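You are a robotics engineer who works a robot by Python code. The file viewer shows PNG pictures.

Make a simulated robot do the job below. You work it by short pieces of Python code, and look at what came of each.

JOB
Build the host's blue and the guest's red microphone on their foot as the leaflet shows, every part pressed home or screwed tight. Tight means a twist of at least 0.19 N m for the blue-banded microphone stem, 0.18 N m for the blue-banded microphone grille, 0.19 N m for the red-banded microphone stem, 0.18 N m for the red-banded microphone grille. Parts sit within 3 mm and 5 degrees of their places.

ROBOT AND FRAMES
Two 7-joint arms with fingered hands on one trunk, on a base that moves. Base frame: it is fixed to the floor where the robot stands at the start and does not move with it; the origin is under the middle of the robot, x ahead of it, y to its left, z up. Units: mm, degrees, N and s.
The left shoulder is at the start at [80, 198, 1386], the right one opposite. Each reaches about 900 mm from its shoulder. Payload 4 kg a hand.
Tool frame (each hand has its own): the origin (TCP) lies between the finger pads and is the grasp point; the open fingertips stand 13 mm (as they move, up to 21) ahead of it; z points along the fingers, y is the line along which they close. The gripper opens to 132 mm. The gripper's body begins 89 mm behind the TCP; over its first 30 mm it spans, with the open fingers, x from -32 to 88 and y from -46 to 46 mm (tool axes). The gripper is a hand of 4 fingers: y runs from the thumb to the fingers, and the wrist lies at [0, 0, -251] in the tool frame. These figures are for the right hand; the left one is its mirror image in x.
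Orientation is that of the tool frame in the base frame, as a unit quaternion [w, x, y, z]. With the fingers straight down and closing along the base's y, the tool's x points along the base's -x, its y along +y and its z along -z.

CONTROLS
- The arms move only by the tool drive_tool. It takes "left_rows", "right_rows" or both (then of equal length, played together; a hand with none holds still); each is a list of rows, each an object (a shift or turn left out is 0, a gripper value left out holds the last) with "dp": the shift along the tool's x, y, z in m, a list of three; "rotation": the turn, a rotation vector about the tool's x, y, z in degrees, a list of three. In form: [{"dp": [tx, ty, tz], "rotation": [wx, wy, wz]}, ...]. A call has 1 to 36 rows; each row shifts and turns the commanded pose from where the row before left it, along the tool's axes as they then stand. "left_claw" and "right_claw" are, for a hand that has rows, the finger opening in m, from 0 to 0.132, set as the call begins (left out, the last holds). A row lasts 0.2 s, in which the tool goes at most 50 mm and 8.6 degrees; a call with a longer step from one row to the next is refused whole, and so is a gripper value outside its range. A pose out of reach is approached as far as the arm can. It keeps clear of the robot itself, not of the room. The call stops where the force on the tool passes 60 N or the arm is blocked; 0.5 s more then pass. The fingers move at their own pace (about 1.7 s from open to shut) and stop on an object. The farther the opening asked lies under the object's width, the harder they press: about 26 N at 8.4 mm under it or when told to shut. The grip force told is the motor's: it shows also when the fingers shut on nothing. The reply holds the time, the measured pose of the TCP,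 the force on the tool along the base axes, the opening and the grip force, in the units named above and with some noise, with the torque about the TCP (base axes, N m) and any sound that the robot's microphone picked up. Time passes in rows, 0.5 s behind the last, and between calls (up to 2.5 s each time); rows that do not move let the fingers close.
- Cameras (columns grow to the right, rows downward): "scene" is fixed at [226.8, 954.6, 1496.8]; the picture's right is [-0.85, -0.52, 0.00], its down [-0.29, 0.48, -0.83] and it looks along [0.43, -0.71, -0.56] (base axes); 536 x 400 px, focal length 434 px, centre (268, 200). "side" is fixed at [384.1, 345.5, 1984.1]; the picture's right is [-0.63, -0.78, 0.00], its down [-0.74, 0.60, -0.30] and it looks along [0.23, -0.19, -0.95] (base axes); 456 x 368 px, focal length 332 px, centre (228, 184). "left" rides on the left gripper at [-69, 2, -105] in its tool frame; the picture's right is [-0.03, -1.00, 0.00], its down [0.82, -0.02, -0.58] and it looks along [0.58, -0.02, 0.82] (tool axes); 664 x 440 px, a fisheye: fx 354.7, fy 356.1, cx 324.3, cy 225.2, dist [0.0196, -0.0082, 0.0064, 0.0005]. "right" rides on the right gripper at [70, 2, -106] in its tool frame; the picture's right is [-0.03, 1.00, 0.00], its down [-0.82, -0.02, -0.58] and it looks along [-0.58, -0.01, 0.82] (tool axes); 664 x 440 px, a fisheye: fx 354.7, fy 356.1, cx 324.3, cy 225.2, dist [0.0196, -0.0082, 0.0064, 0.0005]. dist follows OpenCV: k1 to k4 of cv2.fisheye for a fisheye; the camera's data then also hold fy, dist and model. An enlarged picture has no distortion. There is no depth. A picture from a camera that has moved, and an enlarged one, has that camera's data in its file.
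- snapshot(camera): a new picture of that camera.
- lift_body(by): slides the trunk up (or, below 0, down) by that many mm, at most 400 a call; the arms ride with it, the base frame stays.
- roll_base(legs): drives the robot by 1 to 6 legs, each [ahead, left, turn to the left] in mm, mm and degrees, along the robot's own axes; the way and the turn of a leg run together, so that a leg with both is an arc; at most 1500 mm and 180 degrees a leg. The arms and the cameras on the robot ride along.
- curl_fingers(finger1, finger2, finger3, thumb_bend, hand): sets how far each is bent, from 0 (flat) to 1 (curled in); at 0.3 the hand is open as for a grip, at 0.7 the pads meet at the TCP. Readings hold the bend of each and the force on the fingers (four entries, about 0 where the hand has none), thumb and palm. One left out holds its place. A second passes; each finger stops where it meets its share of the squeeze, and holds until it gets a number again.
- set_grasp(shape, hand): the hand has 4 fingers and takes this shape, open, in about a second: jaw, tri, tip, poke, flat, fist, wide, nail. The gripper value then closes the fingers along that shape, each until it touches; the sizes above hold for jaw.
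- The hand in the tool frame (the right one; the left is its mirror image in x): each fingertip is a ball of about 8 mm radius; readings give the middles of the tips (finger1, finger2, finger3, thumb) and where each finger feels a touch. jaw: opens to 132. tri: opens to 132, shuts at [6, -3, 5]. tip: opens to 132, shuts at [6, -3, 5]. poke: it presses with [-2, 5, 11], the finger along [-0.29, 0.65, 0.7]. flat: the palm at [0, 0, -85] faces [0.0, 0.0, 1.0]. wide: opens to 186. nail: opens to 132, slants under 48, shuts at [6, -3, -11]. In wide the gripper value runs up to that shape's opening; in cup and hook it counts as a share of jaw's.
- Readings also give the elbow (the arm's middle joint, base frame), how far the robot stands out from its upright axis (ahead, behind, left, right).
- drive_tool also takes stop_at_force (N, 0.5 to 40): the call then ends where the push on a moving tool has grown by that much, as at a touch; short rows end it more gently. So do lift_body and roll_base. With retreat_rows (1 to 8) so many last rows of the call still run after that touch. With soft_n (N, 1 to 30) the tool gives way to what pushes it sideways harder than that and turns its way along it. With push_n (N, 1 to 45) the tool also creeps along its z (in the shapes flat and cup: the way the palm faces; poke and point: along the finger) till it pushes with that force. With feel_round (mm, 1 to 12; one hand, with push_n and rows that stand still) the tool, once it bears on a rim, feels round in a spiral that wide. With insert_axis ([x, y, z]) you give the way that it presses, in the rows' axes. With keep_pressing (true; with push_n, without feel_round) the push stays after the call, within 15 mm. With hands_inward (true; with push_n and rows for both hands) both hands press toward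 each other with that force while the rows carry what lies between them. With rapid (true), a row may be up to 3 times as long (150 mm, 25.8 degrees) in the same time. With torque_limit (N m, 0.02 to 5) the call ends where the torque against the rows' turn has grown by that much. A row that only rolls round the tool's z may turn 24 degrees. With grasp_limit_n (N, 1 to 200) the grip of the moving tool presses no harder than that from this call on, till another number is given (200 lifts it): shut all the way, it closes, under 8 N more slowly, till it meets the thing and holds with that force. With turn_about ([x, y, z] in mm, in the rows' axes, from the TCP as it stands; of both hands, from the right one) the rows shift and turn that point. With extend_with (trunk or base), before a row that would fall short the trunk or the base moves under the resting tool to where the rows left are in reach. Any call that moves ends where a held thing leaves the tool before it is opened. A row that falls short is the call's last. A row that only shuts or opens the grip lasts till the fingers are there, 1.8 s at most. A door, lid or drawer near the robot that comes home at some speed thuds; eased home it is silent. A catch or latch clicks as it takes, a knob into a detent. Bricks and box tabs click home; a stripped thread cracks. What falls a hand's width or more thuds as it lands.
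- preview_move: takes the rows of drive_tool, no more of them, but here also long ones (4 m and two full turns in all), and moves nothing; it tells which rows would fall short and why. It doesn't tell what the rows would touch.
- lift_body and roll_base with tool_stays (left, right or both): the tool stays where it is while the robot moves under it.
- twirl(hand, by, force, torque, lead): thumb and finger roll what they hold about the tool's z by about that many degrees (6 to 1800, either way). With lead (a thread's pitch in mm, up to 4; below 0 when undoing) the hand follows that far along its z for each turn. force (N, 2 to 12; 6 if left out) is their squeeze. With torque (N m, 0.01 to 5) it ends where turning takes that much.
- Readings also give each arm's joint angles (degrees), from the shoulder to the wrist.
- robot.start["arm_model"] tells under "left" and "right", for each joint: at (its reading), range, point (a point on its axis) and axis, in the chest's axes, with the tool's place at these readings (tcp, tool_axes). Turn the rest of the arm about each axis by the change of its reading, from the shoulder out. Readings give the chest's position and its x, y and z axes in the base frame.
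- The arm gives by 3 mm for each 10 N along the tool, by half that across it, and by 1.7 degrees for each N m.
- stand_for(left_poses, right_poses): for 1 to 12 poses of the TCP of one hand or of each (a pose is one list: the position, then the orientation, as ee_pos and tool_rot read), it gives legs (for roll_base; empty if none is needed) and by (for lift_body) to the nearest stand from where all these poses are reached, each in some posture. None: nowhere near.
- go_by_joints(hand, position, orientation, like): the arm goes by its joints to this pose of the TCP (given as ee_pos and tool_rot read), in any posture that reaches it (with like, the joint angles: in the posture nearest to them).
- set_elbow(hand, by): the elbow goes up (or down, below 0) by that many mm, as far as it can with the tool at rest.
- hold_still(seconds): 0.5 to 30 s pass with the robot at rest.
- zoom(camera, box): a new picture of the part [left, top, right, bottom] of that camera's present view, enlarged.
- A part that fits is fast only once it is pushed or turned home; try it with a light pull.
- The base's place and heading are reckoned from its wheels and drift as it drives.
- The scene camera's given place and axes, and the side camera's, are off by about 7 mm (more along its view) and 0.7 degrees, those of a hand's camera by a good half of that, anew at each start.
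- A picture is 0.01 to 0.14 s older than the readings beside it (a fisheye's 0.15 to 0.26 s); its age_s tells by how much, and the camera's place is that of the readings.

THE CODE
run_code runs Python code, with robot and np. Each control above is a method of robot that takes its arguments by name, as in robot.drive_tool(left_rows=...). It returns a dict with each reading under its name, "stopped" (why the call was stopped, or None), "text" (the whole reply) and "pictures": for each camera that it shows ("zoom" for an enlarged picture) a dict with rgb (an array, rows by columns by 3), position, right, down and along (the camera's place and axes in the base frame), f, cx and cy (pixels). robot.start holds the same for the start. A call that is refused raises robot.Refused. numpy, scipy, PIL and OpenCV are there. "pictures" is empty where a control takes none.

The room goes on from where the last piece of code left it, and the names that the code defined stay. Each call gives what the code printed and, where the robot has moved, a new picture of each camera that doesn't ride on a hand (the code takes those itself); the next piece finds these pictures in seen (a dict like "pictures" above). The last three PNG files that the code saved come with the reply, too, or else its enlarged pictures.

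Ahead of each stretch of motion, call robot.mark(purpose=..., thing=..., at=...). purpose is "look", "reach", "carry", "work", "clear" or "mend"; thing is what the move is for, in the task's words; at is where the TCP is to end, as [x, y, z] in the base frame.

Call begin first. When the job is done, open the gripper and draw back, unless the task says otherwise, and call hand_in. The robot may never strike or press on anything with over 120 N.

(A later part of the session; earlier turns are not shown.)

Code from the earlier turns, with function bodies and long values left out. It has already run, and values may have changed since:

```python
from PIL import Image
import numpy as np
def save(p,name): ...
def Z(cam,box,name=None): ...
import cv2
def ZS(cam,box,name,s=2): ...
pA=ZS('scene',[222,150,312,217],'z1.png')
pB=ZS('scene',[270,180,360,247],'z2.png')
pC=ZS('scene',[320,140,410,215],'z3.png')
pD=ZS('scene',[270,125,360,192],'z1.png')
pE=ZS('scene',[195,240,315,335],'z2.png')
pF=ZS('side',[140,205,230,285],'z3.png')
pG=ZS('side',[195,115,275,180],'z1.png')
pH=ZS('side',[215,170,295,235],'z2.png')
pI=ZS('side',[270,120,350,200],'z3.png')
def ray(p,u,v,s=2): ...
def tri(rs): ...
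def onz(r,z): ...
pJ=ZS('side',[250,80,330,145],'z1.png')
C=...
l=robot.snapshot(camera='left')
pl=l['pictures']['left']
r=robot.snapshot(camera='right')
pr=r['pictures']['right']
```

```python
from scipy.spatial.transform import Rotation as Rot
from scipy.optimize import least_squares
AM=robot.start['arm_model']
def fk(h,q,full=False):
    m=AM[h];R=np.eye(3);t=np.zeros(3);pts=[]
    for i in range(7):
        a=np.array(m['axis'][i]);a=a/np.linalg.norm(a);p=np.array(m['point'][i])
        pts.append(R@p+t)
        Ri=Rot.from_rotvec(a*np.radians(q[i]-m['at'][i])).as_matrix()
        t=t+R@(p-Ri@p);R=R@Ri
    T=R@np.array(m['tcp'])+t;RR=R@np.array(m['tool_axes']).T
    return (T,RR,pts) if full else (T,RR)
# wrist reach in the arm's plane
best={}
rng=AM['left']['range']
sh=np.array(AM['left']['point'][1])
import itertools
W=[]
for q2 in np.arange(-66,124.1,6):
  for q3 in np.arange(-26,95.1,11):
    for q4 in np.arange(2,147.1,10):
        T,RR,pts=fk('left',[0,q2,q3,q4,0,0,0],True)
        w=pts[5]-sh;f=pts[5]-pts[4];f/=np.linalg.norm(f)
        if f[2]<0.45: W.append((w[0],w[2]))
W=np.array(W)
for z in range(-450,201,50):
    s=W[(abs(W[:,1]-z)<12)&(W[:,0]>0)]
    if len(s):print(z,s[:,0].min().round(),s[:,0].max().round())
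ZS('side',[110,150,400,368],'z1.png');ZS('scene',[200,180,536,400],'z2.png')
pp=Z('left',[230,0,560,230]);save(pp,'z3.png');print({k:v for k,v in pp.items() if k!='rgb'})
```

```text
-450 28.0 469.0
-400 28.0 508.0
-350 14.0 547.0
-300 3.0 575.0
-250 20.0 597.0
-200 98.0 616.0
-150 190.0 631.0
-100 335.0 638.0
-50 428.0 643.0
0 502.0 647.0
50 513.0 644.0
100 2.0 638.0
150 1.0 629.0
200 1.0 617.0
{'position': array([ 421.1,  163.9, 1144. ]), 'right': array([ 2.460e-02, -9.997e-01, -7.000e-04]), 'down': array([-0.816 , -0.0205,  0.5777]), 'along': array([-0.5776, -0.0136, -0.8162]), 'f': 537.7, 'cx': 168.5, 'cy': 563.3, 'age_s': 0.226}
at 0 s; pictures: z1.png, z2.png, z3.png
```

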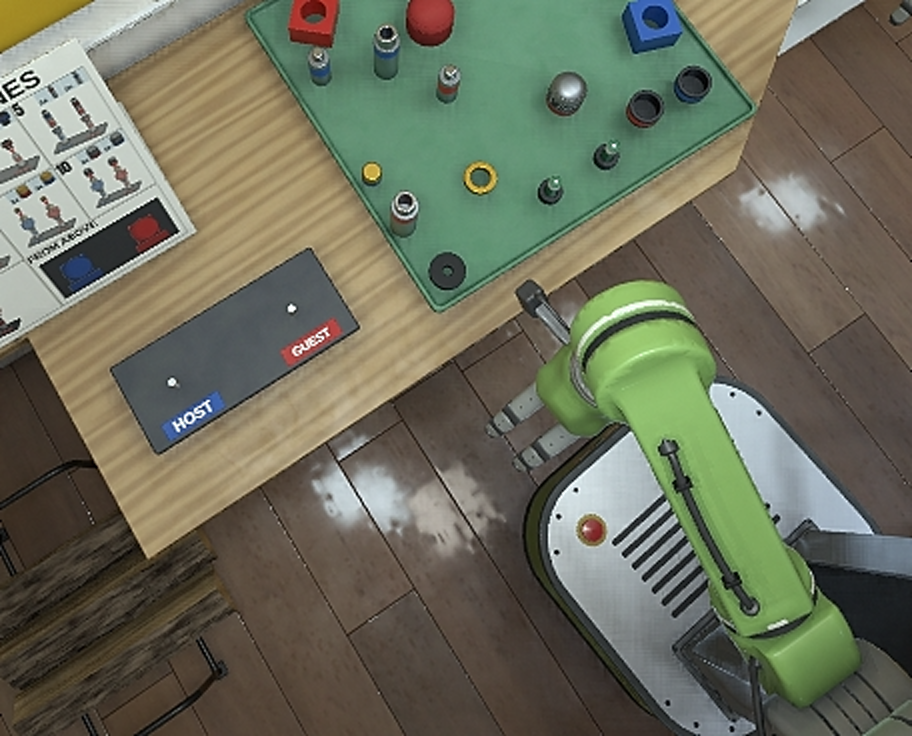

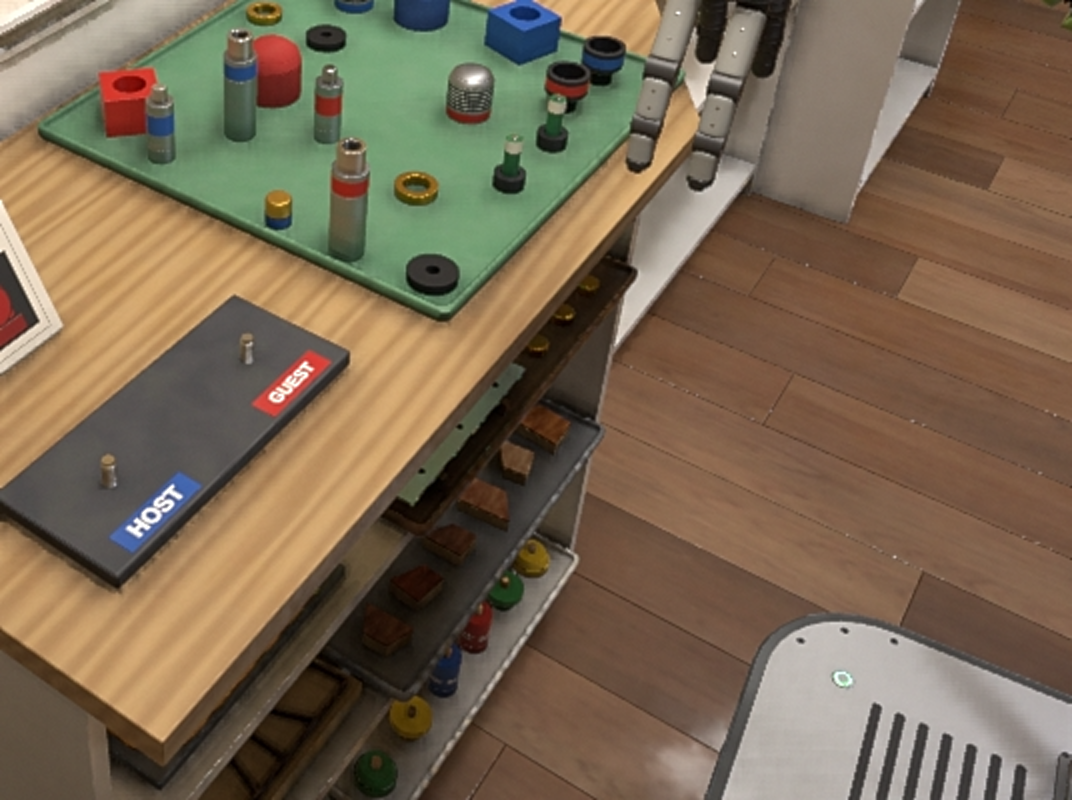

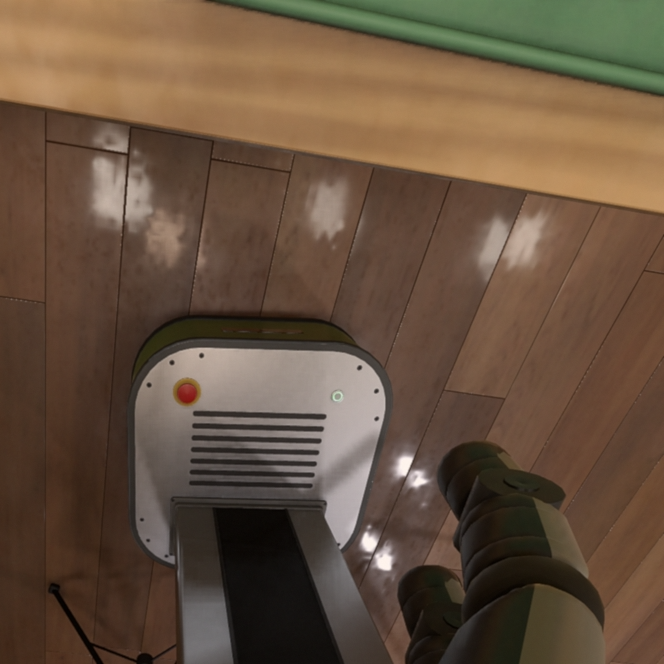

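```python
ps=Z('side',[110,150,400,368]);pc=Z('scene',[200,180,536,400])
print('table FL',tri([ray(ps,148,558),ray(pc,163,741)]))
print('FR',onz(ray(ps,737,170),794),'mat',onz(ray(ps,440,310),797),onz(ray(ps,755,105),797),onz(ray(ps,248,15),797))
print('leaflet corner',onz(ray(ps,195,236),794),onz(ray(ps,0,345),794))
print('estop',tri([ray(ps,591,529),ray(pp,186,393,1)]))
print('led',tri([ray(pc,842,679),ray(pp,337,397,1)]))
for uv in [(137,370),(150,355),(180,341),(260,338),(330,342),(370,353),(388,380),(392,410),(128,420)]:
    print(onz(ray(pp,*uv,1),270).round())
for uv in [(145,340),(180,318),(260,316),(320,319)]:
    print('low',onz(ray(pp,*uv,1),100).round())
for k,a,b in [('capR',(pD,238,178),(pJ,226,173)),('ring2',(pD,153,324),(pJ,97,316)),('grB',(pD,495,168),(pJ,399,283)),('foamB',(pD,749,190),(pJ,563,410)),('foamR',(pD,183,455),(pG,594,238)),('grR',(pD,929,552),(pI,284,378))]:
    print(k,tri([ray(*a),ray(*b)])[0].round())
# shelves' front corners
for uv in [(636,270),(602,430),(578,563),(405,697)]:
    o,d=ray(pc,*uv);print([ (o+d*(x-o[0])/d[0]).round() for x in (430,460,490)])
```

```text
table FL (array([485.486103  , 576.23838882, 792.23346263]), [5.878746118865061, 5.878746118865165])
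FR [ 390.64423441 -220.81292503  794.        ] mat [485.7011904  161.71314104 797.        ] [ 435.20748497 -294.9041534   797.        ] [917.57304819 109.26601239 797.        ]
leaflet corner [732.22094993 327.07112101 794.        ] [769.17276953 572.62154518 794.        ]
estop (array([121.18289046, 119.35245948, 217.84374229]), [9.005861482822352, 9.00586148282229])
led (array([ 137.23991739, -121.12847239,  264.09145018]), [3.2010795270139054, 3.2010795270137096])
[177. 209. 270.]
[201. 188. 270.]
[223. 142. 270.]
[230.  19. 270.]
[227. -89. 270.]
[ 212. -155.  270.]
[ 172. -194.  270.]
[ 123. -213.  270.]
[ 95. 224. 270.]
low [184. 202. 100.]
low [223. 139. 100.]
low [230.  -4. 100.]
low [ 228. -113.  100.]
capR [ 861. -249.  823.]
ring2 [ 852. -183.  808.]
grB [ 783. -256.  844.]
foamB [ 708. -261.  854.]
foamR [771. -54. 852.]
grR [ 593. -116.  846.]
[array([ 430., -178.,  637.]), array([ 460., -346.,  511.]), array([ 490., -513.,  384.])]
[array([ 430., -183.,  413.]), array([ 460., -351.,  253.]), array([ 490., -519.,   93.])]
[array([ 430., -215.,  163.]), array([ 460., -387.,  -34.]), array([ 490., -560., -230.])]
[array([430., 356., 604.]), array([460., 267., 472.]), array([490., 179., 340.])]
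at 0 s; pictures: 026_zoom.png, 027_zoom.png
```

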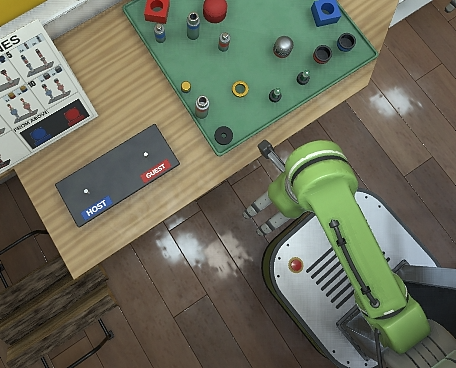

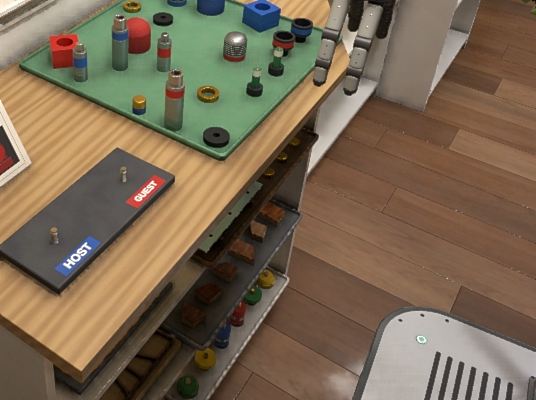

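```python
def fray(p,u,v):
    K=np.array([[p['f'],0,p['cx']],[0,p['fy'],p['cy']],[0,0,1]])
    n=cv2.fisheye.undistortPoints(np.array([[[u,v]]],float),K,np.array(p['dist']))[0,0]
    d=np.array(p['along'])+np.array(p['right'])*n[0]+np.array(p['down'])*n[1]
    return np.array(p['position'],float),d/np.linalg.norm(d)
for uv in [(250,241),(328,285),(305,330),(268,352),(150,42),(57,57),(168,20)]:
    print(uv,onz(fray(pl,*uv),0).round())
for uv in [(222,670),(235,610),(210,535),(90,465)]:
    print('stool',onz(ray(ps,*uv),0).round(),onz(ray(ps,*uv),250).round())
def quat(yaw):
    # tool down; yaw = turn about base z from the start orientation
    R=Rot.from_euler('z',yaw,degrees=True)*Rot.from_quat([0,1,0,0]);q=R.as_quat();return [q[3],q[0],q[1],q[2]]
poses=[[861,-249,812]+quat(0),[612,446,812]+quat(0),[860,56,820]+quat(0),[505,-234,830]+quat(0),[520,130,805]+quat(0)]
r=robot.stand_for(right_poses=poses);print(r['text'] if r else r)
Image.fromarray(cv2.resize(pl['rgb'],None,fx=1.6,fy=1.6)).save('z1.png')
p=Z('side',[0,0,456,368]);ZS('side',[0,0,456,368],'z2.png')
```

```text
(250, 241) [-476.  451.    0.]
(328, 285) [-719.  120.    0.]
(305, 330) [-1053.   228.     0.]
(268, 352) [-1270.   441.     0.]
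(150, 42) [334. 737.   0.]
(57, 57) [ 343. 1148.    0.]
(168, 20) [399. 664.   0.]
stool [316. 732.   0.] [325. 683. 250.]
stool [378. 657.   0.] [379. 618. 250.]
stool [505. 617.   0.] [490. 583. 250.]
stool [740. 716.   0.] [695. 669. 250.]
legs: [[150.0, 75.0, 0.0], [0.0, 0.0, 30.0]]
by: -200.0
at 0 s; pictures: scene, side, z1.png, z2.png
```

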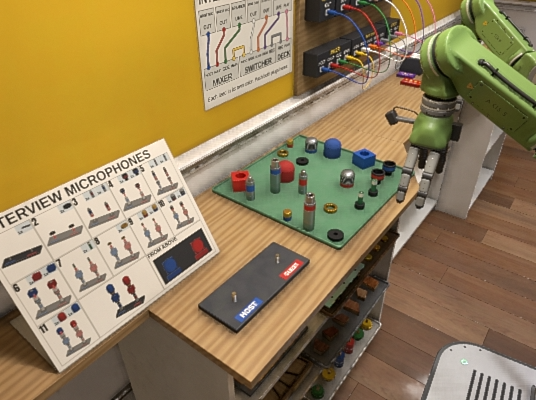

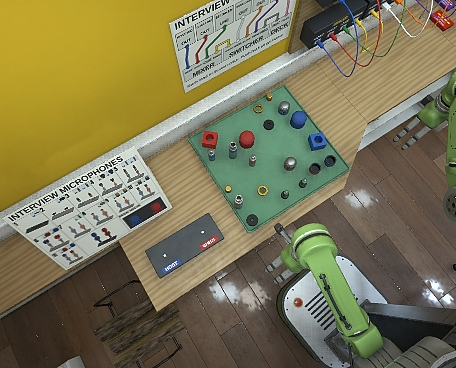

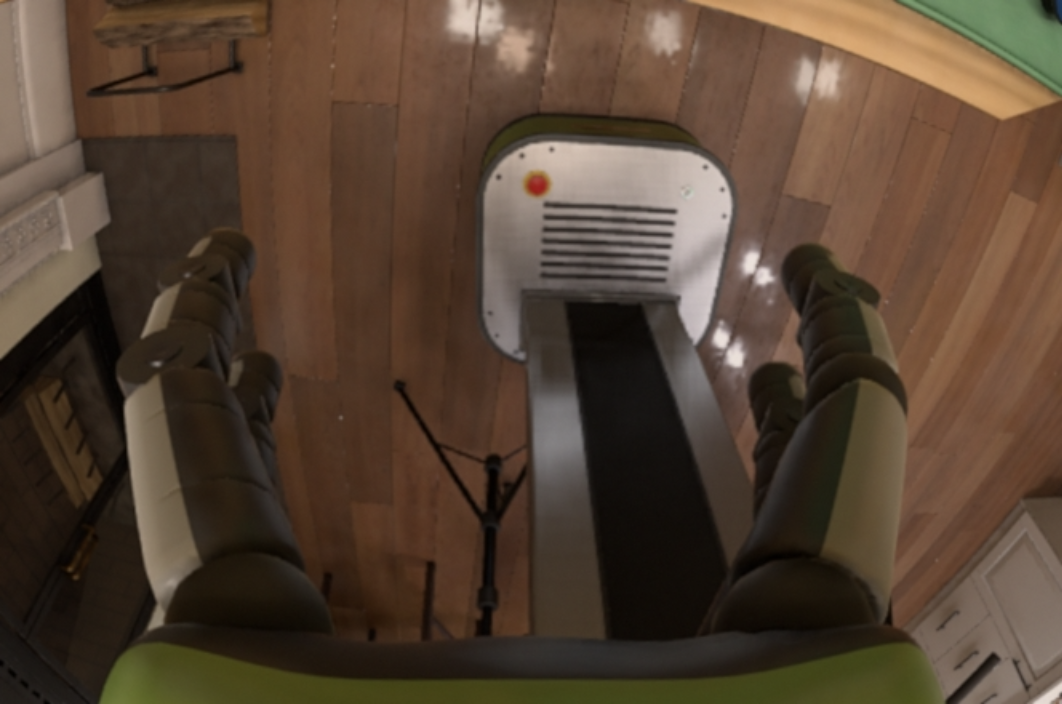

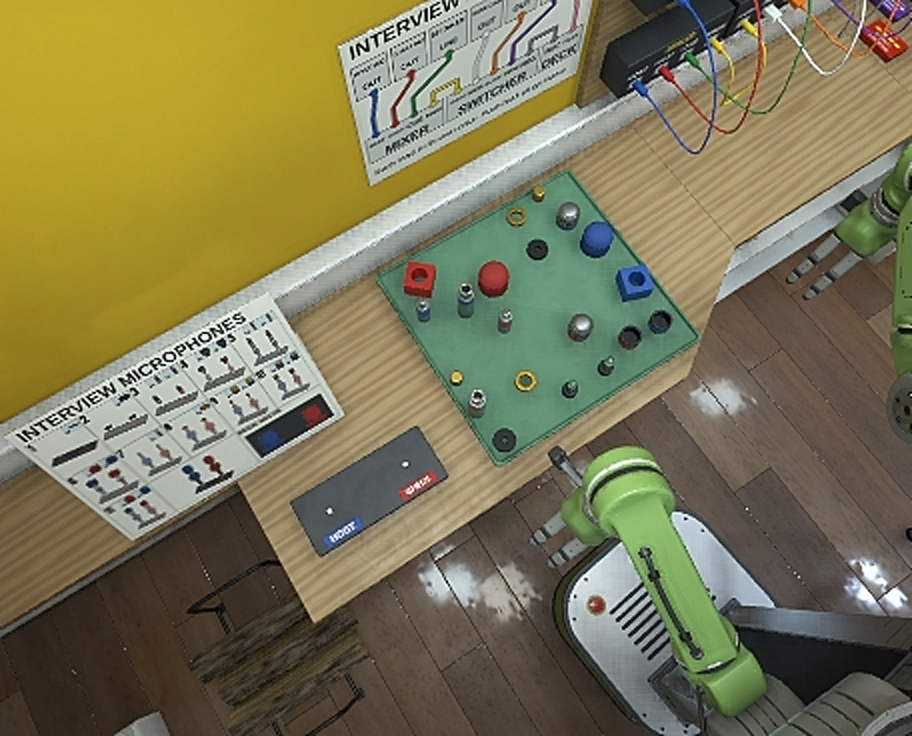

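```python
robot.mark(purpose='reach',thing='black washer for the microphone foot',at=[696,38,1007])
r=robot.roll_base(legs=[[110,112,0],[0,0,40]]);print(r['text'])
r=robot.set_grasp(shape='tip',hand='right');print(r['text'])
pr=robot.snapshot(camera='right')['pictures']['right'];Image.fromarray(cv2.resize(pr['rgb'],None,fx=1.6,fy=1.6)).save('z1.png')
```

```text
t: 3.5
left_ee_pos: [277.2, 465.9, 1039.6]
left_tool_rot: [0.0, -0.343, 0.939, 0.001]
left_ft_force: [-0.6, 0.5, 0.7]
left_wrist_torque: [0.01, 0.0, 0.03]
left_width: 131.9
left_grasp_force: 0.0
left_shape: jaw
left_bend: [0.3, 0.3, 0.3, 0.3]
left_finger forces: [0.0, 0.1, 0.1, 0.0, 0.0, 0.0]
left_fingertips: [[-18.4, 74.2, 5.4], [17.9, 73.3, 4.9], [18.0, -74.2, 4.1], [-17.8, -73.8, 4.7]]
left_joint angles: [-7.2, -58.8, 95.1, 80.6, 109.5, 159.8, -153.3]
left_elbow: [30.1, 310.2, 1186.7]
right_ee_pos: [697.6, 42.1, 1005.7]
right_tool_rot: [-0.001, -0.343, 0.939, 0.001]
right_ft_force: [0.5, 0.5, 0.5]
right_wrist_torque: [0.0, -0.01, 0.03]
right_width: 131.9
right_grasp_force: 0.1
right_shape: jaw
right_bend: [0.3, 0.3, 0.3, 0.3]
right_finger forces: [0.0, 0.0, 0.0, 0.1, 0.1, 0.1]
right_fingertips: [[18.0, 73.7, 4.5], [-18.6, 73.9, 5.2], [-18.0, -74.0, 4.6], [17.6, -73.8, 4.7]]
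right_joint angles: [36.2, -16.6, 69.7, 63.8, 109.7, 159.7, -16.5]
right_elbow: [406.6, 21.6, 1152.7]
trunk travel left (down, up): [-795.0, 45.0]
robot x, y, heading: [110.8, 113.7, 40.1]
stands out: [457.0, 275.0, 275.0, 515.0]
chest position: [114.4, 113.0, 1385.2]
chest axes: [[0.7642, 0.645, -0.0013], [-0.645, 0.7642, 0.0008], [0.0015, 0.0002, 1.0]]
t: 4.4
left_ee_pos: [277.1, 466.1, 1039.4]
left_tool_rot: [-0.001, -0.343, 0.939, 0.001]
left_ft_force: [-0.1, -1.0, -0.6]
left_wrist_torque: [0.01, 0.0, -0.03]
left_width: 131.9
left_grasp_force: 0.1
left_shape: jaw
left_bend: [0.3, 0.3, 0.3, 0.3]
left_finger forces: [0.0, 0.0, 0.0, 0.0, 0.0, 0.0]
left_fingertips: [[-18.4, 74.2, 5.4], [17.9, 73.3, 4.9], [18.0, -74.2, 4.1], [-17.8, -73.8, 4.7]]
left_joint angles: [-7.2, -58.7, 95.1, 80.5, 109.5, 159.8, -153.3]
left_elbow: [30.1, 310.2, 1186.7]
right_ee_pos: [697.4, 42.1, 1005.9]
right_tool_rot: [-0.001, -0.343, 0.939, 0.0]
right_ft_force: [0.4, 0.3, 1.0]
right_wrist_torque: [-0.02, 0.0, 0.01]
right_width: 131.9
right_grasp_force: 0.0
right_shape: tip
right_bend: [0.3, 0.3, 0.3, 0.3]
right_finger forces: [0.0, 0.1, 0.0, 0.1, 0.1, 0.0]
right_fingertips: [[18.0, 73.7, 4.5], [-18.6, 73.9, 5.2], [-18.0, -74.0, 4.6], [17.6, -73.8, 4.7]]
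right_joint angles: [36.2, -16.5, 69.7, 63.8, 109.7, 159.7, -16.4]
right_elbow: [406.6, 21.6, 1152.7]
trunk travel left (down, up): [-795.0, 45.0]
robot x, y, heading: [110.8, 113.7, 40.0]
stands out: [457.0, 275.0, 275.0, 515.0]
chest position: [114.0, 113.1, 1385.2]
chest axes: [[0.7644, 0.6447, -0.0011], [-0.6447, 0.7644, 0.0005], [0.0012, 0.0003, 1.0]]
at 4 s; pictures: scene, side, z1.png
```

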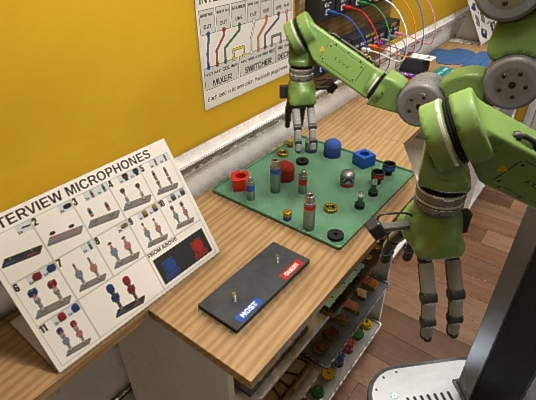

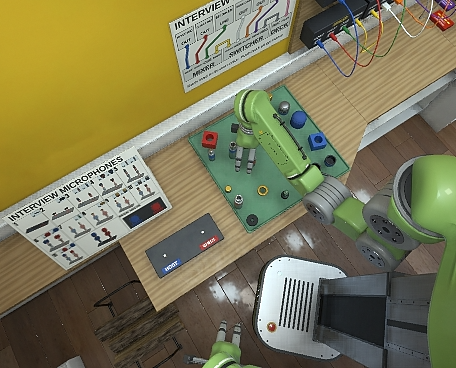

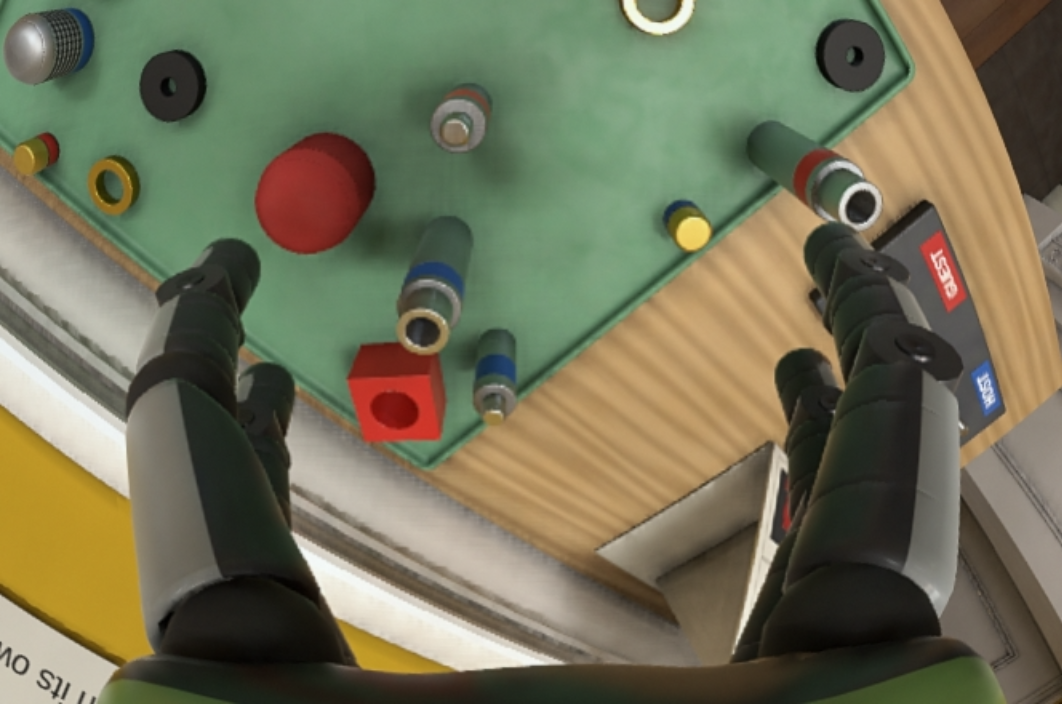

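```python
lib=r'''
import numpy as np, cv2
from PIL import Image
from scipy.spatial.transform import Rotation as Rot
from scipy.optimize import least_squares
from scipy import ndimage as ndi
class View:
    def __init__(s,cam,p):
        s.cam=cam;s.rgb=p['rgb'];s.pos=np.array(p['position'],float)
        R=np.array([p['right'],p['down'],p['along']],float).T
        U,_,Vt=np.linalg.svd(R);s.R=U@Vt
        s.f=p['f'];s.fy=p.get('fy',p['f']);s.cx=p['cx'];s.cy=p['cy'];s.dist=p.get('dist') if p.get('model')=='fisheye' else None
    def pose(s,c=None):
        c=CORR[s.cam] if c is None else c
        return s.pos+s.R@c[:3], s.R@Rot.from_rotvec(np.radians(c[3:6])).as_matrix()
    def proj(s,X,c=None):
        o,R=s.pose(c);Y=(np.atleast_2d(X)-o)@R
        n=Y[:,:2]/Y[:,2:3]
        if s.dist is not None:
            r=np.hypot(Y[:,0],Y[:,1])+1e-9;th=np.arctan2(r,Y[:,2]);k=s.dist
            td=th*(1+k[0]*th**2+k[1]*th**4+k[2]*th**6+k[3]*th**8);n=Y[:,:2]*(td/r)[:,None]
        return n*[s.f,s.fy]+[s.cx,s.cy]
    def rays(s,uv,c=None):
        o,R=s.pose(c);n=(np.atleast_2d(uv)-[s.cx,s.cy])/[s.f,s.fy]
        if s.dist is not None:
            td=np.hypot(n[:,0],n[:,1])+1e-9;th=td.copy();k=s.dist
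            for _ in range(10): th=td/(1+k[0]*th**2+k[1]*th**4+k[2]*th**6+k[3]*th**8)
            d=np.c_[n*(np.sin(th)/td)[:,None],np.cos(th)]
        else: d=np.c_[n,np.ones(len(n))]
        d=d@R.T;return o,d/np.linalg.norm(d,axis=1)[:,None]
    def ray(s,u,v,c=None):
        o,d=s.rays([u,v],c);return o,d[0]
    def onz(s,uv,z,c=None):
        o,d=s.rays(uv,c);return o+d*((z-o[2])/d[:,2])[:,None]
def snap(cam):
    return View(cam,robot.snapshot(camera=cam)['pictures'][cam])
def look(cam,X,rad,full=None):
    full=full or snap(cam);X=np.array(X,float)
    u,v=full.proj(X)[0];h=rad*full.f/np.linalg.norm(X-full.pose()[0]);H,W=full.rgb.shape[:2]
    h=min(max(h,8),min(H,W)/2)
    u=min(max(u,h),W-h);v=min(max(v,h),H-h)
    box=[int(round(u-h)),int(round(v-h)),int(round(u+h)),int(round(v+h))]
    return View(cam,robot.zoom(camera=cam,box=box)['pictures']['zoom'])
def circ(c,r,n=72,a0=0,a1=360,R=None):
    a=np.radians(np.linspace(a0,a1,n,endpoint=False));P=np.c_[r*np.cos(a),r*np.sin(a),0*a]
    if R is not None:P=P@R.T
    return np.array(c,float)+P
def draw(v,items=(),size=None,pts=(),gamma=1.0):
    H,W=v.rgb.shape[:2];s=1 if size is None else size/H
    im=cv2.resize(v.rgb,None,fx=s,fy=s,interpolation=cv2.INTER_CUBIC if s>1 else cv2.INTER_AREA)
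    if gamma!=1: im=(255*(im/255.)**gamma).astype(np.uint8)
    im=np.ascontiguousarray(im)
    for k,P in enumerate(items):
        uv=v.proj(P)*s-0.5;col=[(255,0,255),(0,255,255),(255,255,0)][k%3]
        if len(uv)==1: cv2.drawMarker(im,tuple(int(round(x)) for x in uv[0]),col,cv2.MARKER_CROSS,12,1)
        else:
            for q in uv:
                if np.all(np.abs(q)<1e4): cv2.circle(im,(int(q[0]*16),int(q[1]*16)),14,col,-1,cv2.LINE_AA,4)
    for uv in pts:
        for q in np.atleast_2d(uv)*s-0.5: cv2.circle(im,(int(q[0]*16),int(q[1]*16)),14,(255,128,0),-1,cv2.LINE_AA,4)
    return im
def montage(ims,name,cols=3,labels=None):
    H=max(i.shape[0] for i in ims);W=max(i.shape[1] for i in ims);cols=min(cols,len(ims));rows=-(-len(ims)//cols)
    M=np.zeros((H*rows,W*cols,3),np.uint8)
    for k,i in enumerate(ims):
        y,x=k//cols*H,k%cols*W;M[y:y+i.shape[0],x:x+i.shape[1]]=i
        if labels: cv2.putText(M,str(labels[k]),(x+3,y+14),cv2.FONT_HERSHEY_SIMPLEX,0.5,(255,255,255),1,cv2.LINE_AA)
    Image.fromarray(M).save(name)
def toolpose(r,h='right'):
    q=r[h+'_tool_rot'];return np.array(r[h+'_ee_pos'],float),Rot.from_quat([q[1],q[2],q[3],q[0]]).as_matrix()
def tips(r,h='right'):
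    p,R=toolpose(r,h);return p+np.array(r[h+'_fingertips'])@R.T
'''
CORR={k:np.zeros(6) for k in('scene','side','right','left')}
exec(lib);open('lib.py','w').write(lib)
rA=r
T=tips(rA);print(T.round(1))
vA=snap('right')
v1=look('scene',T.mean(0),90);v2=look('side',T.mean(0),100)
TL=tips(rA,'left');v3=look('scene',TL[:2].mean(0),50);v4=look('side',TL[:2].mean(0),50)
montage([draw(v1,[t[None] for t in T],600),draw(v2,[t[None] for t in T],600)],'z1.png')
montage([draw(v3,[t[None] for t in TL],500),draw(v4,[t[None] for t in TL],500)],'z2.png')
Image.fromarray(draw(vA,[t[None] for t in T],704)).save('z3.png')
s=robot.snapshot(camera='right');print(s.keys())
```

```text
[[ 636.1   86.8 1001.5]
 [ 664.   110.6 1000.7]
 [ 758.9   -2.9 1001.2]
 [ 731.5  -25.7 1001.2]]
dict_keys(['stopped', 'text', 'taken', 'pictures'])
at 4 s; pictures: z1.png, z2.png, z3.png
```

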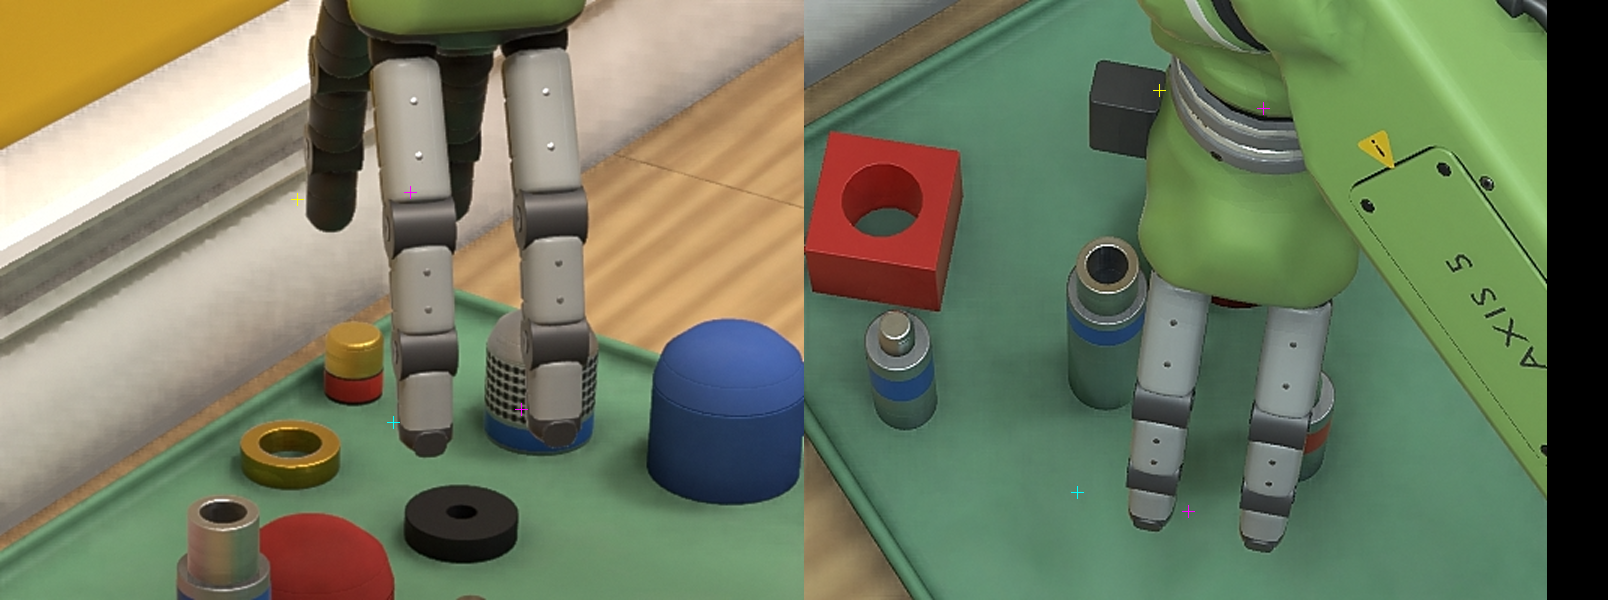

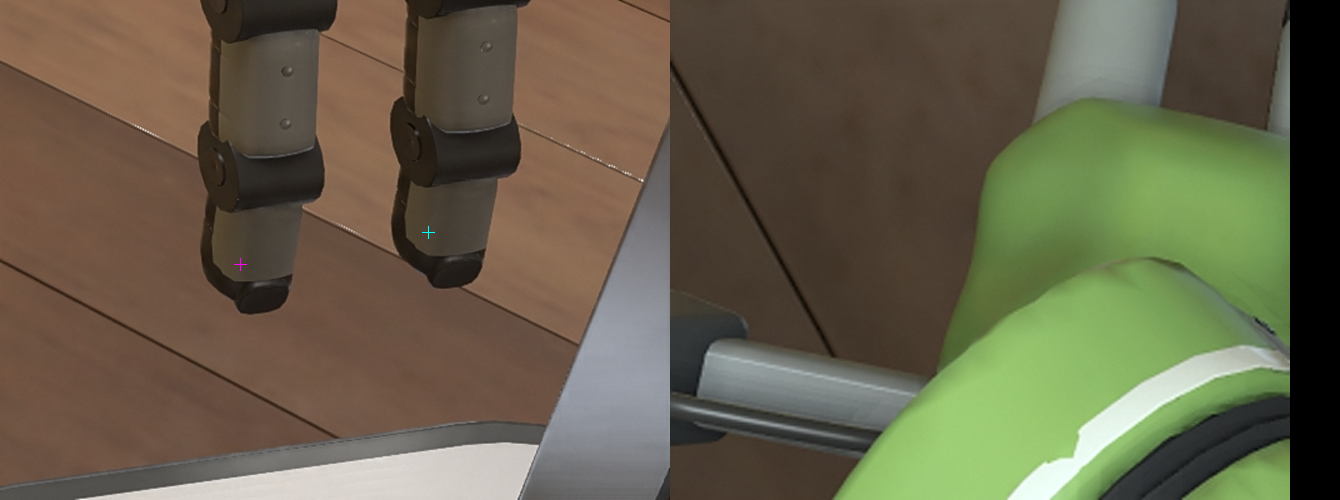

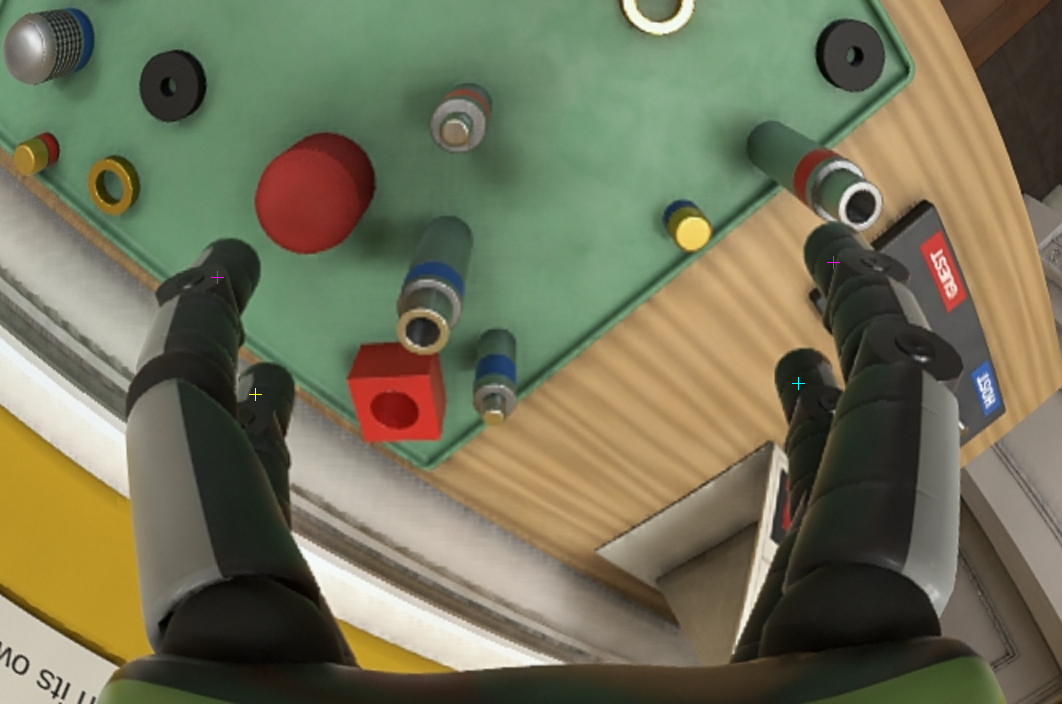

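```python
VW={}
for n,p in dict(A=pA,B=pB,C=pC,D=pD,E=pE).items(): VW[n]=View('scene',p)
for n,p in dict(F=pF,G=pG,H=pH,I=pI,J=pJ).items(): VW[n]=View('side',p)
def vw(p): return [v for v in VW.values() if v.rgb is p['rgb']][0]
OBS=[] # name, view, uv, sigma(px)
C.update({'capR':((pD,238,178),(pJ,226,173)),'ring2':((pD,153,324),(pJ,97,316))})
for k,v in C.items():
    for p,u,w in v: OBS.append([k,vw(p),np.array([u,w])/2,0.8 if k[0]!='f' else 2])
for k,uv in dict(pad2=(169,85),pad1=(854,55),bodyB=(423,330),bodyR=(860,205),stemR=(455,130),stemB=(493,410),cubeR=(395,408),capB=(690,231),capR=(29,158),ring2=(113,186)).items():
    OBS.append([k,vA,np.array(uv)/1.6,1.0])
FIX=[] # known points: X, view, uv, sigma
def f2(v,size,uv): return np.array(uv)*v.rgb.shape[0]/size
FIX+= [[T[1],v1,f2(v1,600,(424,430)),8],[T[0],v1,f2(v1,600,(552,420)),8],[T[2],v1,f2(v1,600,(331,208)),8],[T[1],v2,f2(v2,600,(1151-804,503)),8],[T[0],v2,f2(v2,600,(1263-804,523)),8]]
for t,uv in zip(T,[(833,251),(802,373),(267,386),(232,266)]): FIX.append([t,vA,np.array(uv)/1.6,3])
LM={}
def BA(verbose=True,cams=('scene','side','right')):
    names=sorted({o[0] for o in OBS})
    for n in names:
        if n not in LM: LM[n]=tri([o[1].ray(*o[2]) for o in OBS if o[0]==n])[0]
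    x0=np.concatenate([CORR[c] for c in cams]+[LM[n] for n in names]);nc=6*len(cams)
    sig={'scene':[9]*3+[0.7]*3,'side':[9]*3+[0.7]*3,'right':[3,3,3,.4,.4,.4],'left':[3,3,3,.4,.4,.4]}
    def res(x):
        cc={c:x[6*i:6*i+6] for i,c in enumerate(cams)};L={n:x[nc+3*i:nc+3*i+3] for i,n in enumerate(names)}
        out=[(v.proj(L[n],cc[v.cam])[0]-uv)/s for n,v,uv,s in OBS]+[(v.proj(X,cc[v.cam])[0]-uv)/s for X,v,uv,s in FIX]
        out+=[cc[c]/sig[c] for c in cams]
        out+=[np.atleast_1d(f(L)) for f in EXTRA]
        return np.concatenate(out)
    s=least_squares(res,x0,loss='soft_l1',f_scale=2)
    for i,c in enumerate(cams): CORR[c]=s.x[6*i:6*i+6]
    for i,n in enumerate(names): LM[n]=s.x[nc+3*i:nc+3*i+3]
    if verbose:
        cov=np.linalg.inv(s.jac.T@s.jac);sd=np.sqrt(np.diag(cov))
        for i,c in enumerate(cams): print(c,CORR[c].round(2),sd[6*i:6*i+6].round(2))
        print('rms',np.sqrt(np.mean(s.fun**2)).round(2))
        for j,o in enumerate(OBS+FIX):
            e=s.fun[2*j:2*j+2]
            if np.hypot(*e)>2.5: print('  out',j,o[0],o[1].cam,e.round(1))
        if verbose>1:
            for i,n in enumerate(names): print(n,LM[n].round(1),sd[nc+3*i:nc+3*i+3].round(1))
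EXTRA=[lambda L:(L[a][2]-L[b][2])/0.3 for a,b in []]
for a,b in [('pad1','pad2'),('ring1','ring2'),('bodyB','bodyR'),('stemB','stemR'),('cell1','cell2'),('clipR','clipB'),('cubeR','cubeB'),('capR','capB'),('studB','studR')]:
    EXTRA.append(lambda L,a=a,b=b:(L[a][2]-L[b][2])/0.5)
BA(2)
names=['pad2','pad1','bodyB','bodyR','stemR','stemB','cubeR','capB','capR','ring2']
zA={n:look('right',LM[n],30,vA) for n in names}
montage([draw(zA[n],[LM[n][None]],330) for n in names],'z1.png',4,names);print(zA['pad1'].rgb.shape)
```

```text
scene [ 5.17 -3.89 -2.65 -0.12 -0.83  0.23] [4.67 2.73 6.44 0.11 0.22 0.19]
side [-7.99  1.16  6.17  0.29 -0.85 -0.43] [5.33 5.43 5.93 0.27 0.27 0.27]
right [-1.16  3.09 -3.05  0.11 -0.37  0.22] [1.02 0.9  1.09 0.27 0.26 0.23]
rms 0.43
bodyB [771.4  42.6 911.2] [1.2 1.  1.6]
bodyR [607.4 148.7 911. ] [1.  1.2 1.5]
capB [675.5 140.7 832.2] [1.1 1.3 1.9]
capR [ 874.4 -226.1  832.1] [2.3 2.4 2. ]
cell1 [531.2  -7.2 856.6] [1.3 1.5 2. ]
cell2 [522.2 -86.1 856.3] [1.5 1.8 2. ]
clipB [ 522.3 -215.9  846.2] [1.8 2.4 2.1]
clipR [ 534.7 -151.7  846.2] [1.6 2.1 2.1]
cubeB [ 611.  -237.1  846.6] [1.8 2.4 1.9]
cubeR [870.5  74.6 846.5] [1.7 1.4 1.9]
f1 [679.3 504.4 815.8] [2.6 3.2 3.2]
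f2 [651.7 250.  814.9] [1.9 2.3 3.1]
f3 [547.1 261.1 814. ] [1.9 2.4 3.1]
f4 [574.4 514.8 815.4] [2.6 3.3 3.1]
pad1 [533.8 144.5 816.8] [1.3 1.5 2. ]
pad2 [ 784.5 -147.2  816.7] [1.8 1.9 2. ]
ring1 [594.1  45.2 817. ] [1.1 1.4 2.1]
ring2 [ 865.1 -161.3  817.1] [2.1 2.1 2.1]
stemB [812.7 110.1 879.1] [1.4 1.2 1.7]
stemR [701.3   5.8 879.3] [1.  1.  1.7]
studB [621.6 457.1 839. ] [2.1 2.7 2.1]
studR [605.  308.9 838.9] [1.6 2.  2.1]
(664, 664, 3)
at 4 s; pictures: z1.png
```

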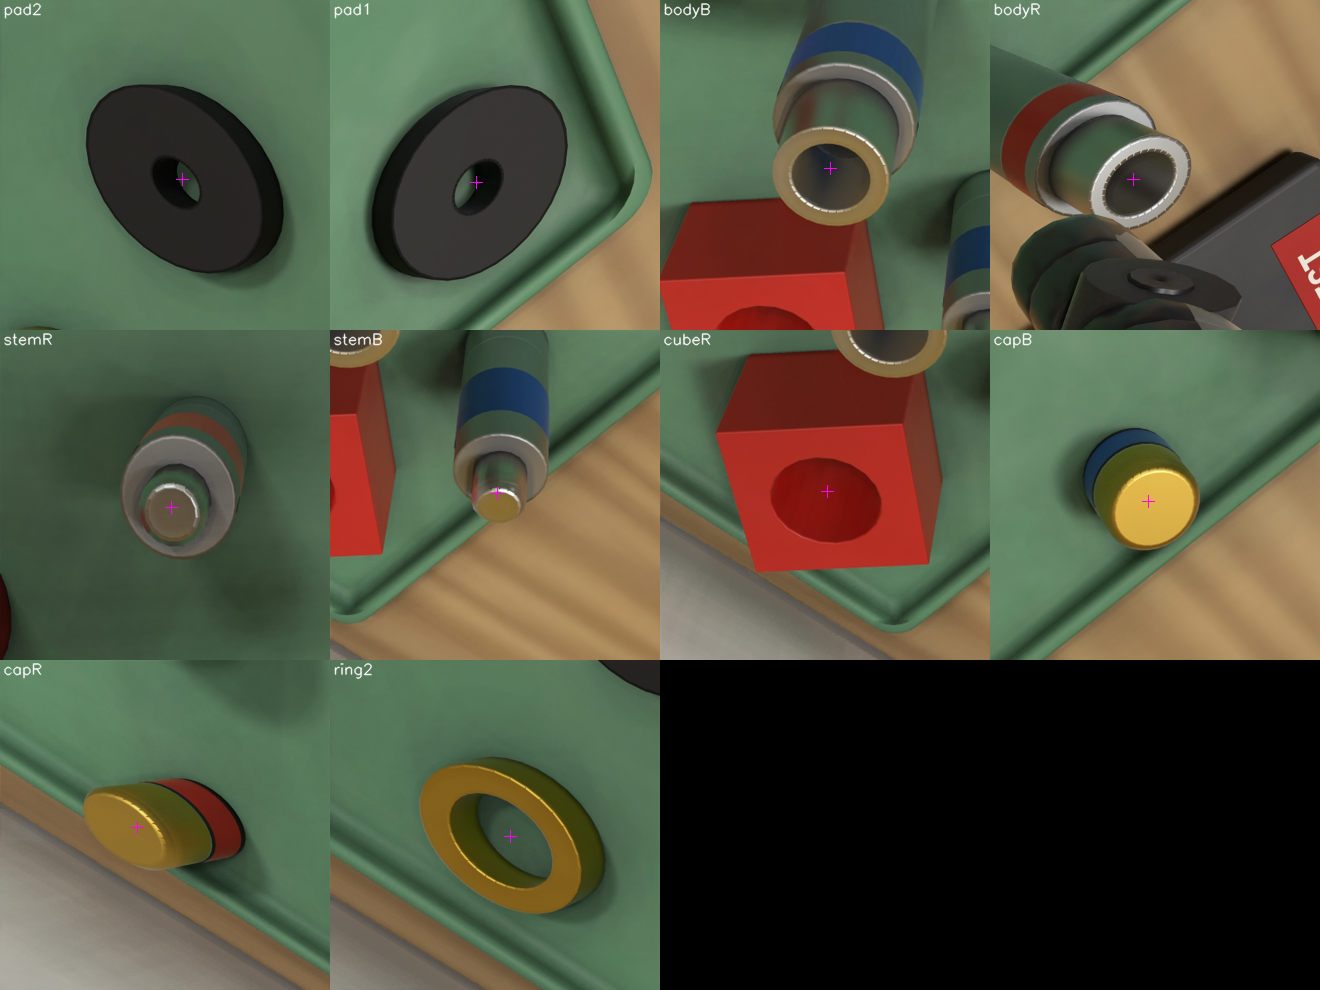

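```python
lib2=r'''
def model_pts(M,c,o,R=None,n=48):
    """visible edge samples of a body of revolution: points and tangents (world)"""
    R=np.eye(3) if R is None else R
    ol=(o-c)@R;P=[];Tn=[];I=[]
    for k,(r,z) in enumerate(M['circ']):
        m=int(max(16,n*r/15));a=np.linspace(0,2*np.pi,m,endpoint=False)
        P.append(np.c_[r*np.cos(a),r*np.sin(a),z+0*a]);Tn.append(np.c_[-np.sin(a),np.cos(a),0*a]);I+=[(0,k,x) for x in a]
    d=np.hypot(ol[0],ol[1]);a0=np.arctan2(ol[1],ol[0])
    for k,(ri,ro,z0,z1) in enumerate(M['seg']):
        if d>ro*1.2 and z1-z0>3:
            for sg in(-1,1):
                a=a0+sg*np.arccos(ro/d);zz=np.linspace(z0+1,z1-1,int((z1-z0)/1.5)+1)
                P.append(np.c_[ro*np.cos(a)+0*zz,ro*np.sin(a)+0*zz,zz]);Tn.append(np.tile([0,0,1.],(len(zz),1)));I+=[(1,k,a)]*len(zz)
    P=np.vstack(P);Tn=np.vstack(Tn);I=np.array(I)
    D=ol-P;D/=np.linalg.norm(D,axis=1)[:,None];ts=np.r_[np.arange(0.5,6,0.5),np.arange(6,130,1.)]
    Q=P[:,None,:]+D[:,None,:]*ts[None,:,None];rr=np.hypot(Q[...,0],Q[...,1]);vis=np.ones(len(P),bool)
    for ri,ro,z0,z1 in M['seg']+M.get('occ',[]):
        vis&=~((rr>ri+0.05*(ri>0))&(rr<ro-0.05)&(Q[...,2]>z0+0.02)&(Q[...,2]<z1-0.02)).any(1)
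    return P[vis],Tn[vis],I[vis]
def find_edges(v,Pw,Tw,srch_mm,mask=None):
    uv=v.proj(Pw);t=v.proj(Pw+0.1*Tw)-uv;t/=np.linalg.norm(t,axis=1)[:,None]+1e-12;nn=np.c_[-t[:,1],t[:,0]]
    ppm=np.linalg.norm(v.proj(Pw.mean(0)+v.R[:,0])-v.proj(Pw.mean(0)))
    S=max(2.0,srch_mm*ppm);ss=np.arange(-S-1,S+1.01,0.5)
    if not hasattr(v,'sm'): v.sm=cv2.GaussianBlur(np.sqrt(v.rgb.astype(np.float32)/255+0.003),(0,0),max(0.7,0.06*ppm))
    acc=0
    for dt in(-2,0,2):
        G=uv[:,None,:]+nn[:,None,:]*ss[None,:,None]+t[:,None,:]*dt-0.5
        acc=acc+cv2.remap(v.sm,G[...,0].astype(np.float32),G[...,1].astype(np.float32),cv2.INTER_LINEAR,borderMode=cv2.BORDER_REPLICATE)
    g=np.linalg.norm(acc[:,2:]-acc[:,:-2],axis=2)/3;s2=ss[1:-1]
    gw=g*(1-0.5*(s2/S)**2)[None]
    k=np.clip(gw.argmax(1),1,len(s2)-2);i=np.arange(len(k));a,b,c=g[i,k-1],g[i,k],g[i,k+1]
    off=s2[k]+0.5*np.clip(0.5*(a-c)/np.minimum(a-2*b+c,-1e-6),-1,1)
    H,W=v.rgb.shape[:2]
    ok=(b>0.006)&(b>=a)&(b>=c)&(uv[:,0]>3)&(uv[:,0]<W-3)&(uv[:,1]>3)&(uv[:,1]<H-3)
    if mask is not None: ok&=mask(v,Pw)
    return uv+nn*off[:,None],nn,ok,np.minimum(b/0.02,1),ppm
def fit(M,c,views,free='xy',srch=(2,1,0.5),R0=None,mask=None,prior=None):
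    """fit place (and tilt a,b) of the model; returns c,R,info"""
    c=np.array(c,float);R0=np.eye(3) if R0 is None else R0;x=np.zeros(5);idx=['xyzab'.index(k) for k in free]
    piv=np.array([0,0,M.get('piv',0.)])
    def pose(x):
        R=Rot.from_rotvec(np.radians([x[3],x[4],0])).as_matrix()@R0;return c+x[:3]+R0@piv-R@piv,R
    for sm in srch:
        cc,R=pose(x);data=[]
        for v in views:
            P,Tn,I=model_pts(M,cc,v.pose()[0],R)
            e,nn,ok,w,ppm=find_edges(v,cc+P@R.T,Tn@R.T,sm,mask)
            data.append((v,P[ok],e[ok],nn[ok],w[ok],ppm,len(P)))
        def res(y):
            xx=x.copy();xx[idx]=y;c2,R2=pose(xx)
            out=[((v.proj(c2+P@R2.T)-e)*nn).sum(1)/ppm*w for v,P,e,nn,w,ppm,_ in data if len(P)]
            if prior is not None: out.append(y/np.array(prior)*0.3)
            return np.concatenate(out)
        s=least_squares(res,x[idx],loss='cauchy',f_scale=max(0.12,sm/5));x[idx]=s.x
    cc,R=pose(x)
    return cc,R,dict(med=float(np.median(np.abs(s.fun)).round(2)),inl=float((np.sum(np.abs(s.fun)<0.25)/sum(d[6] for d in data)).round(2)),tilt=x[3:].round(1),data=data)
def outline(M,c,v,R=None):
    R=np.eye(3) if R is None else R
    return np.array(c)+model_pts(M,np.array(c,float),v.pose()[0],R)[0]@R.T
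'''
exec(lib2);open('lib.py','a').write(lib2)
def warp(v,c,z0,z1,w=30,s=7):
    o=v.pose()[0];d=o[:2]-c[:2];d/=np.linalg.norm(d);e=np.array([-d[1],d[0],0])
    xs=np.arange(-w,w,1/s);zs=np.arange(z1,z0,-1/s)
    X=np.array([c[0],c[1],0])+xs[None,:,None]*e+zs[:,None,None]*np.array([0,0,1.])
    uv=v.proj(X.reshape(-1,3)).reshape(len(zs),len(xs),2)-0.5
    im=cv2.remap(v.rgb,uv[...,0].astype(np.float32),uv[...,1].astype(np.float32),cv2.INTER_CUBIC)
    return im,(o[2]-c[2])/np.linalg.norm(o[:2]-c[:2])
ZM=807.
LM.update({k:tri([vw(a[0]).ray(a[1]/2,a[2]/2),vw(b[0]).ray(b[1]/2,b[2]/2)])[0] for k,a,b in [('grB',(pD,495,168),(pJ,399,283)),('foamB',(pD,749,190),(pJ,563,410)),('foamR',(pD,183,455),(pG,594,238)),('grR',(pD,929,552),(pI,284,378))]})
ims=[];labs=[]
for n,k in [('stemR','A'),('bodyR','B'),('clipB','C'),('cell1','C'),('capB','B'),('grR','C'),('foamB','D'),('ring1','B'),('pad1','B'),('studB','E')]:
    top=ZM+(115 if n in('stemR','bodyR','clipB','cell1','capB') else 75)
    im,t=warp(VW[k],LM[n],ZM-20,top,30,5);im=np.ascontiguousarray(im)
    for z in range(-10,115,10):
        y=int((top-ZM-z)*5);cv2.line(im,(0,y),(14,y),(255,255,255),1);cv2.putText(im,str(z),(15,y+4),0,0.35,(255,255,255),1)
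    ims.append(im);labs.append('%s t=%.2f'%(n,t))
montage(ims[:5],'z1.png',5,labs[:5]);montage(ims[5:],'z2.png',5,labs[5:])
```

```text
at 4 s; pictures: z1.png, z2.png
```

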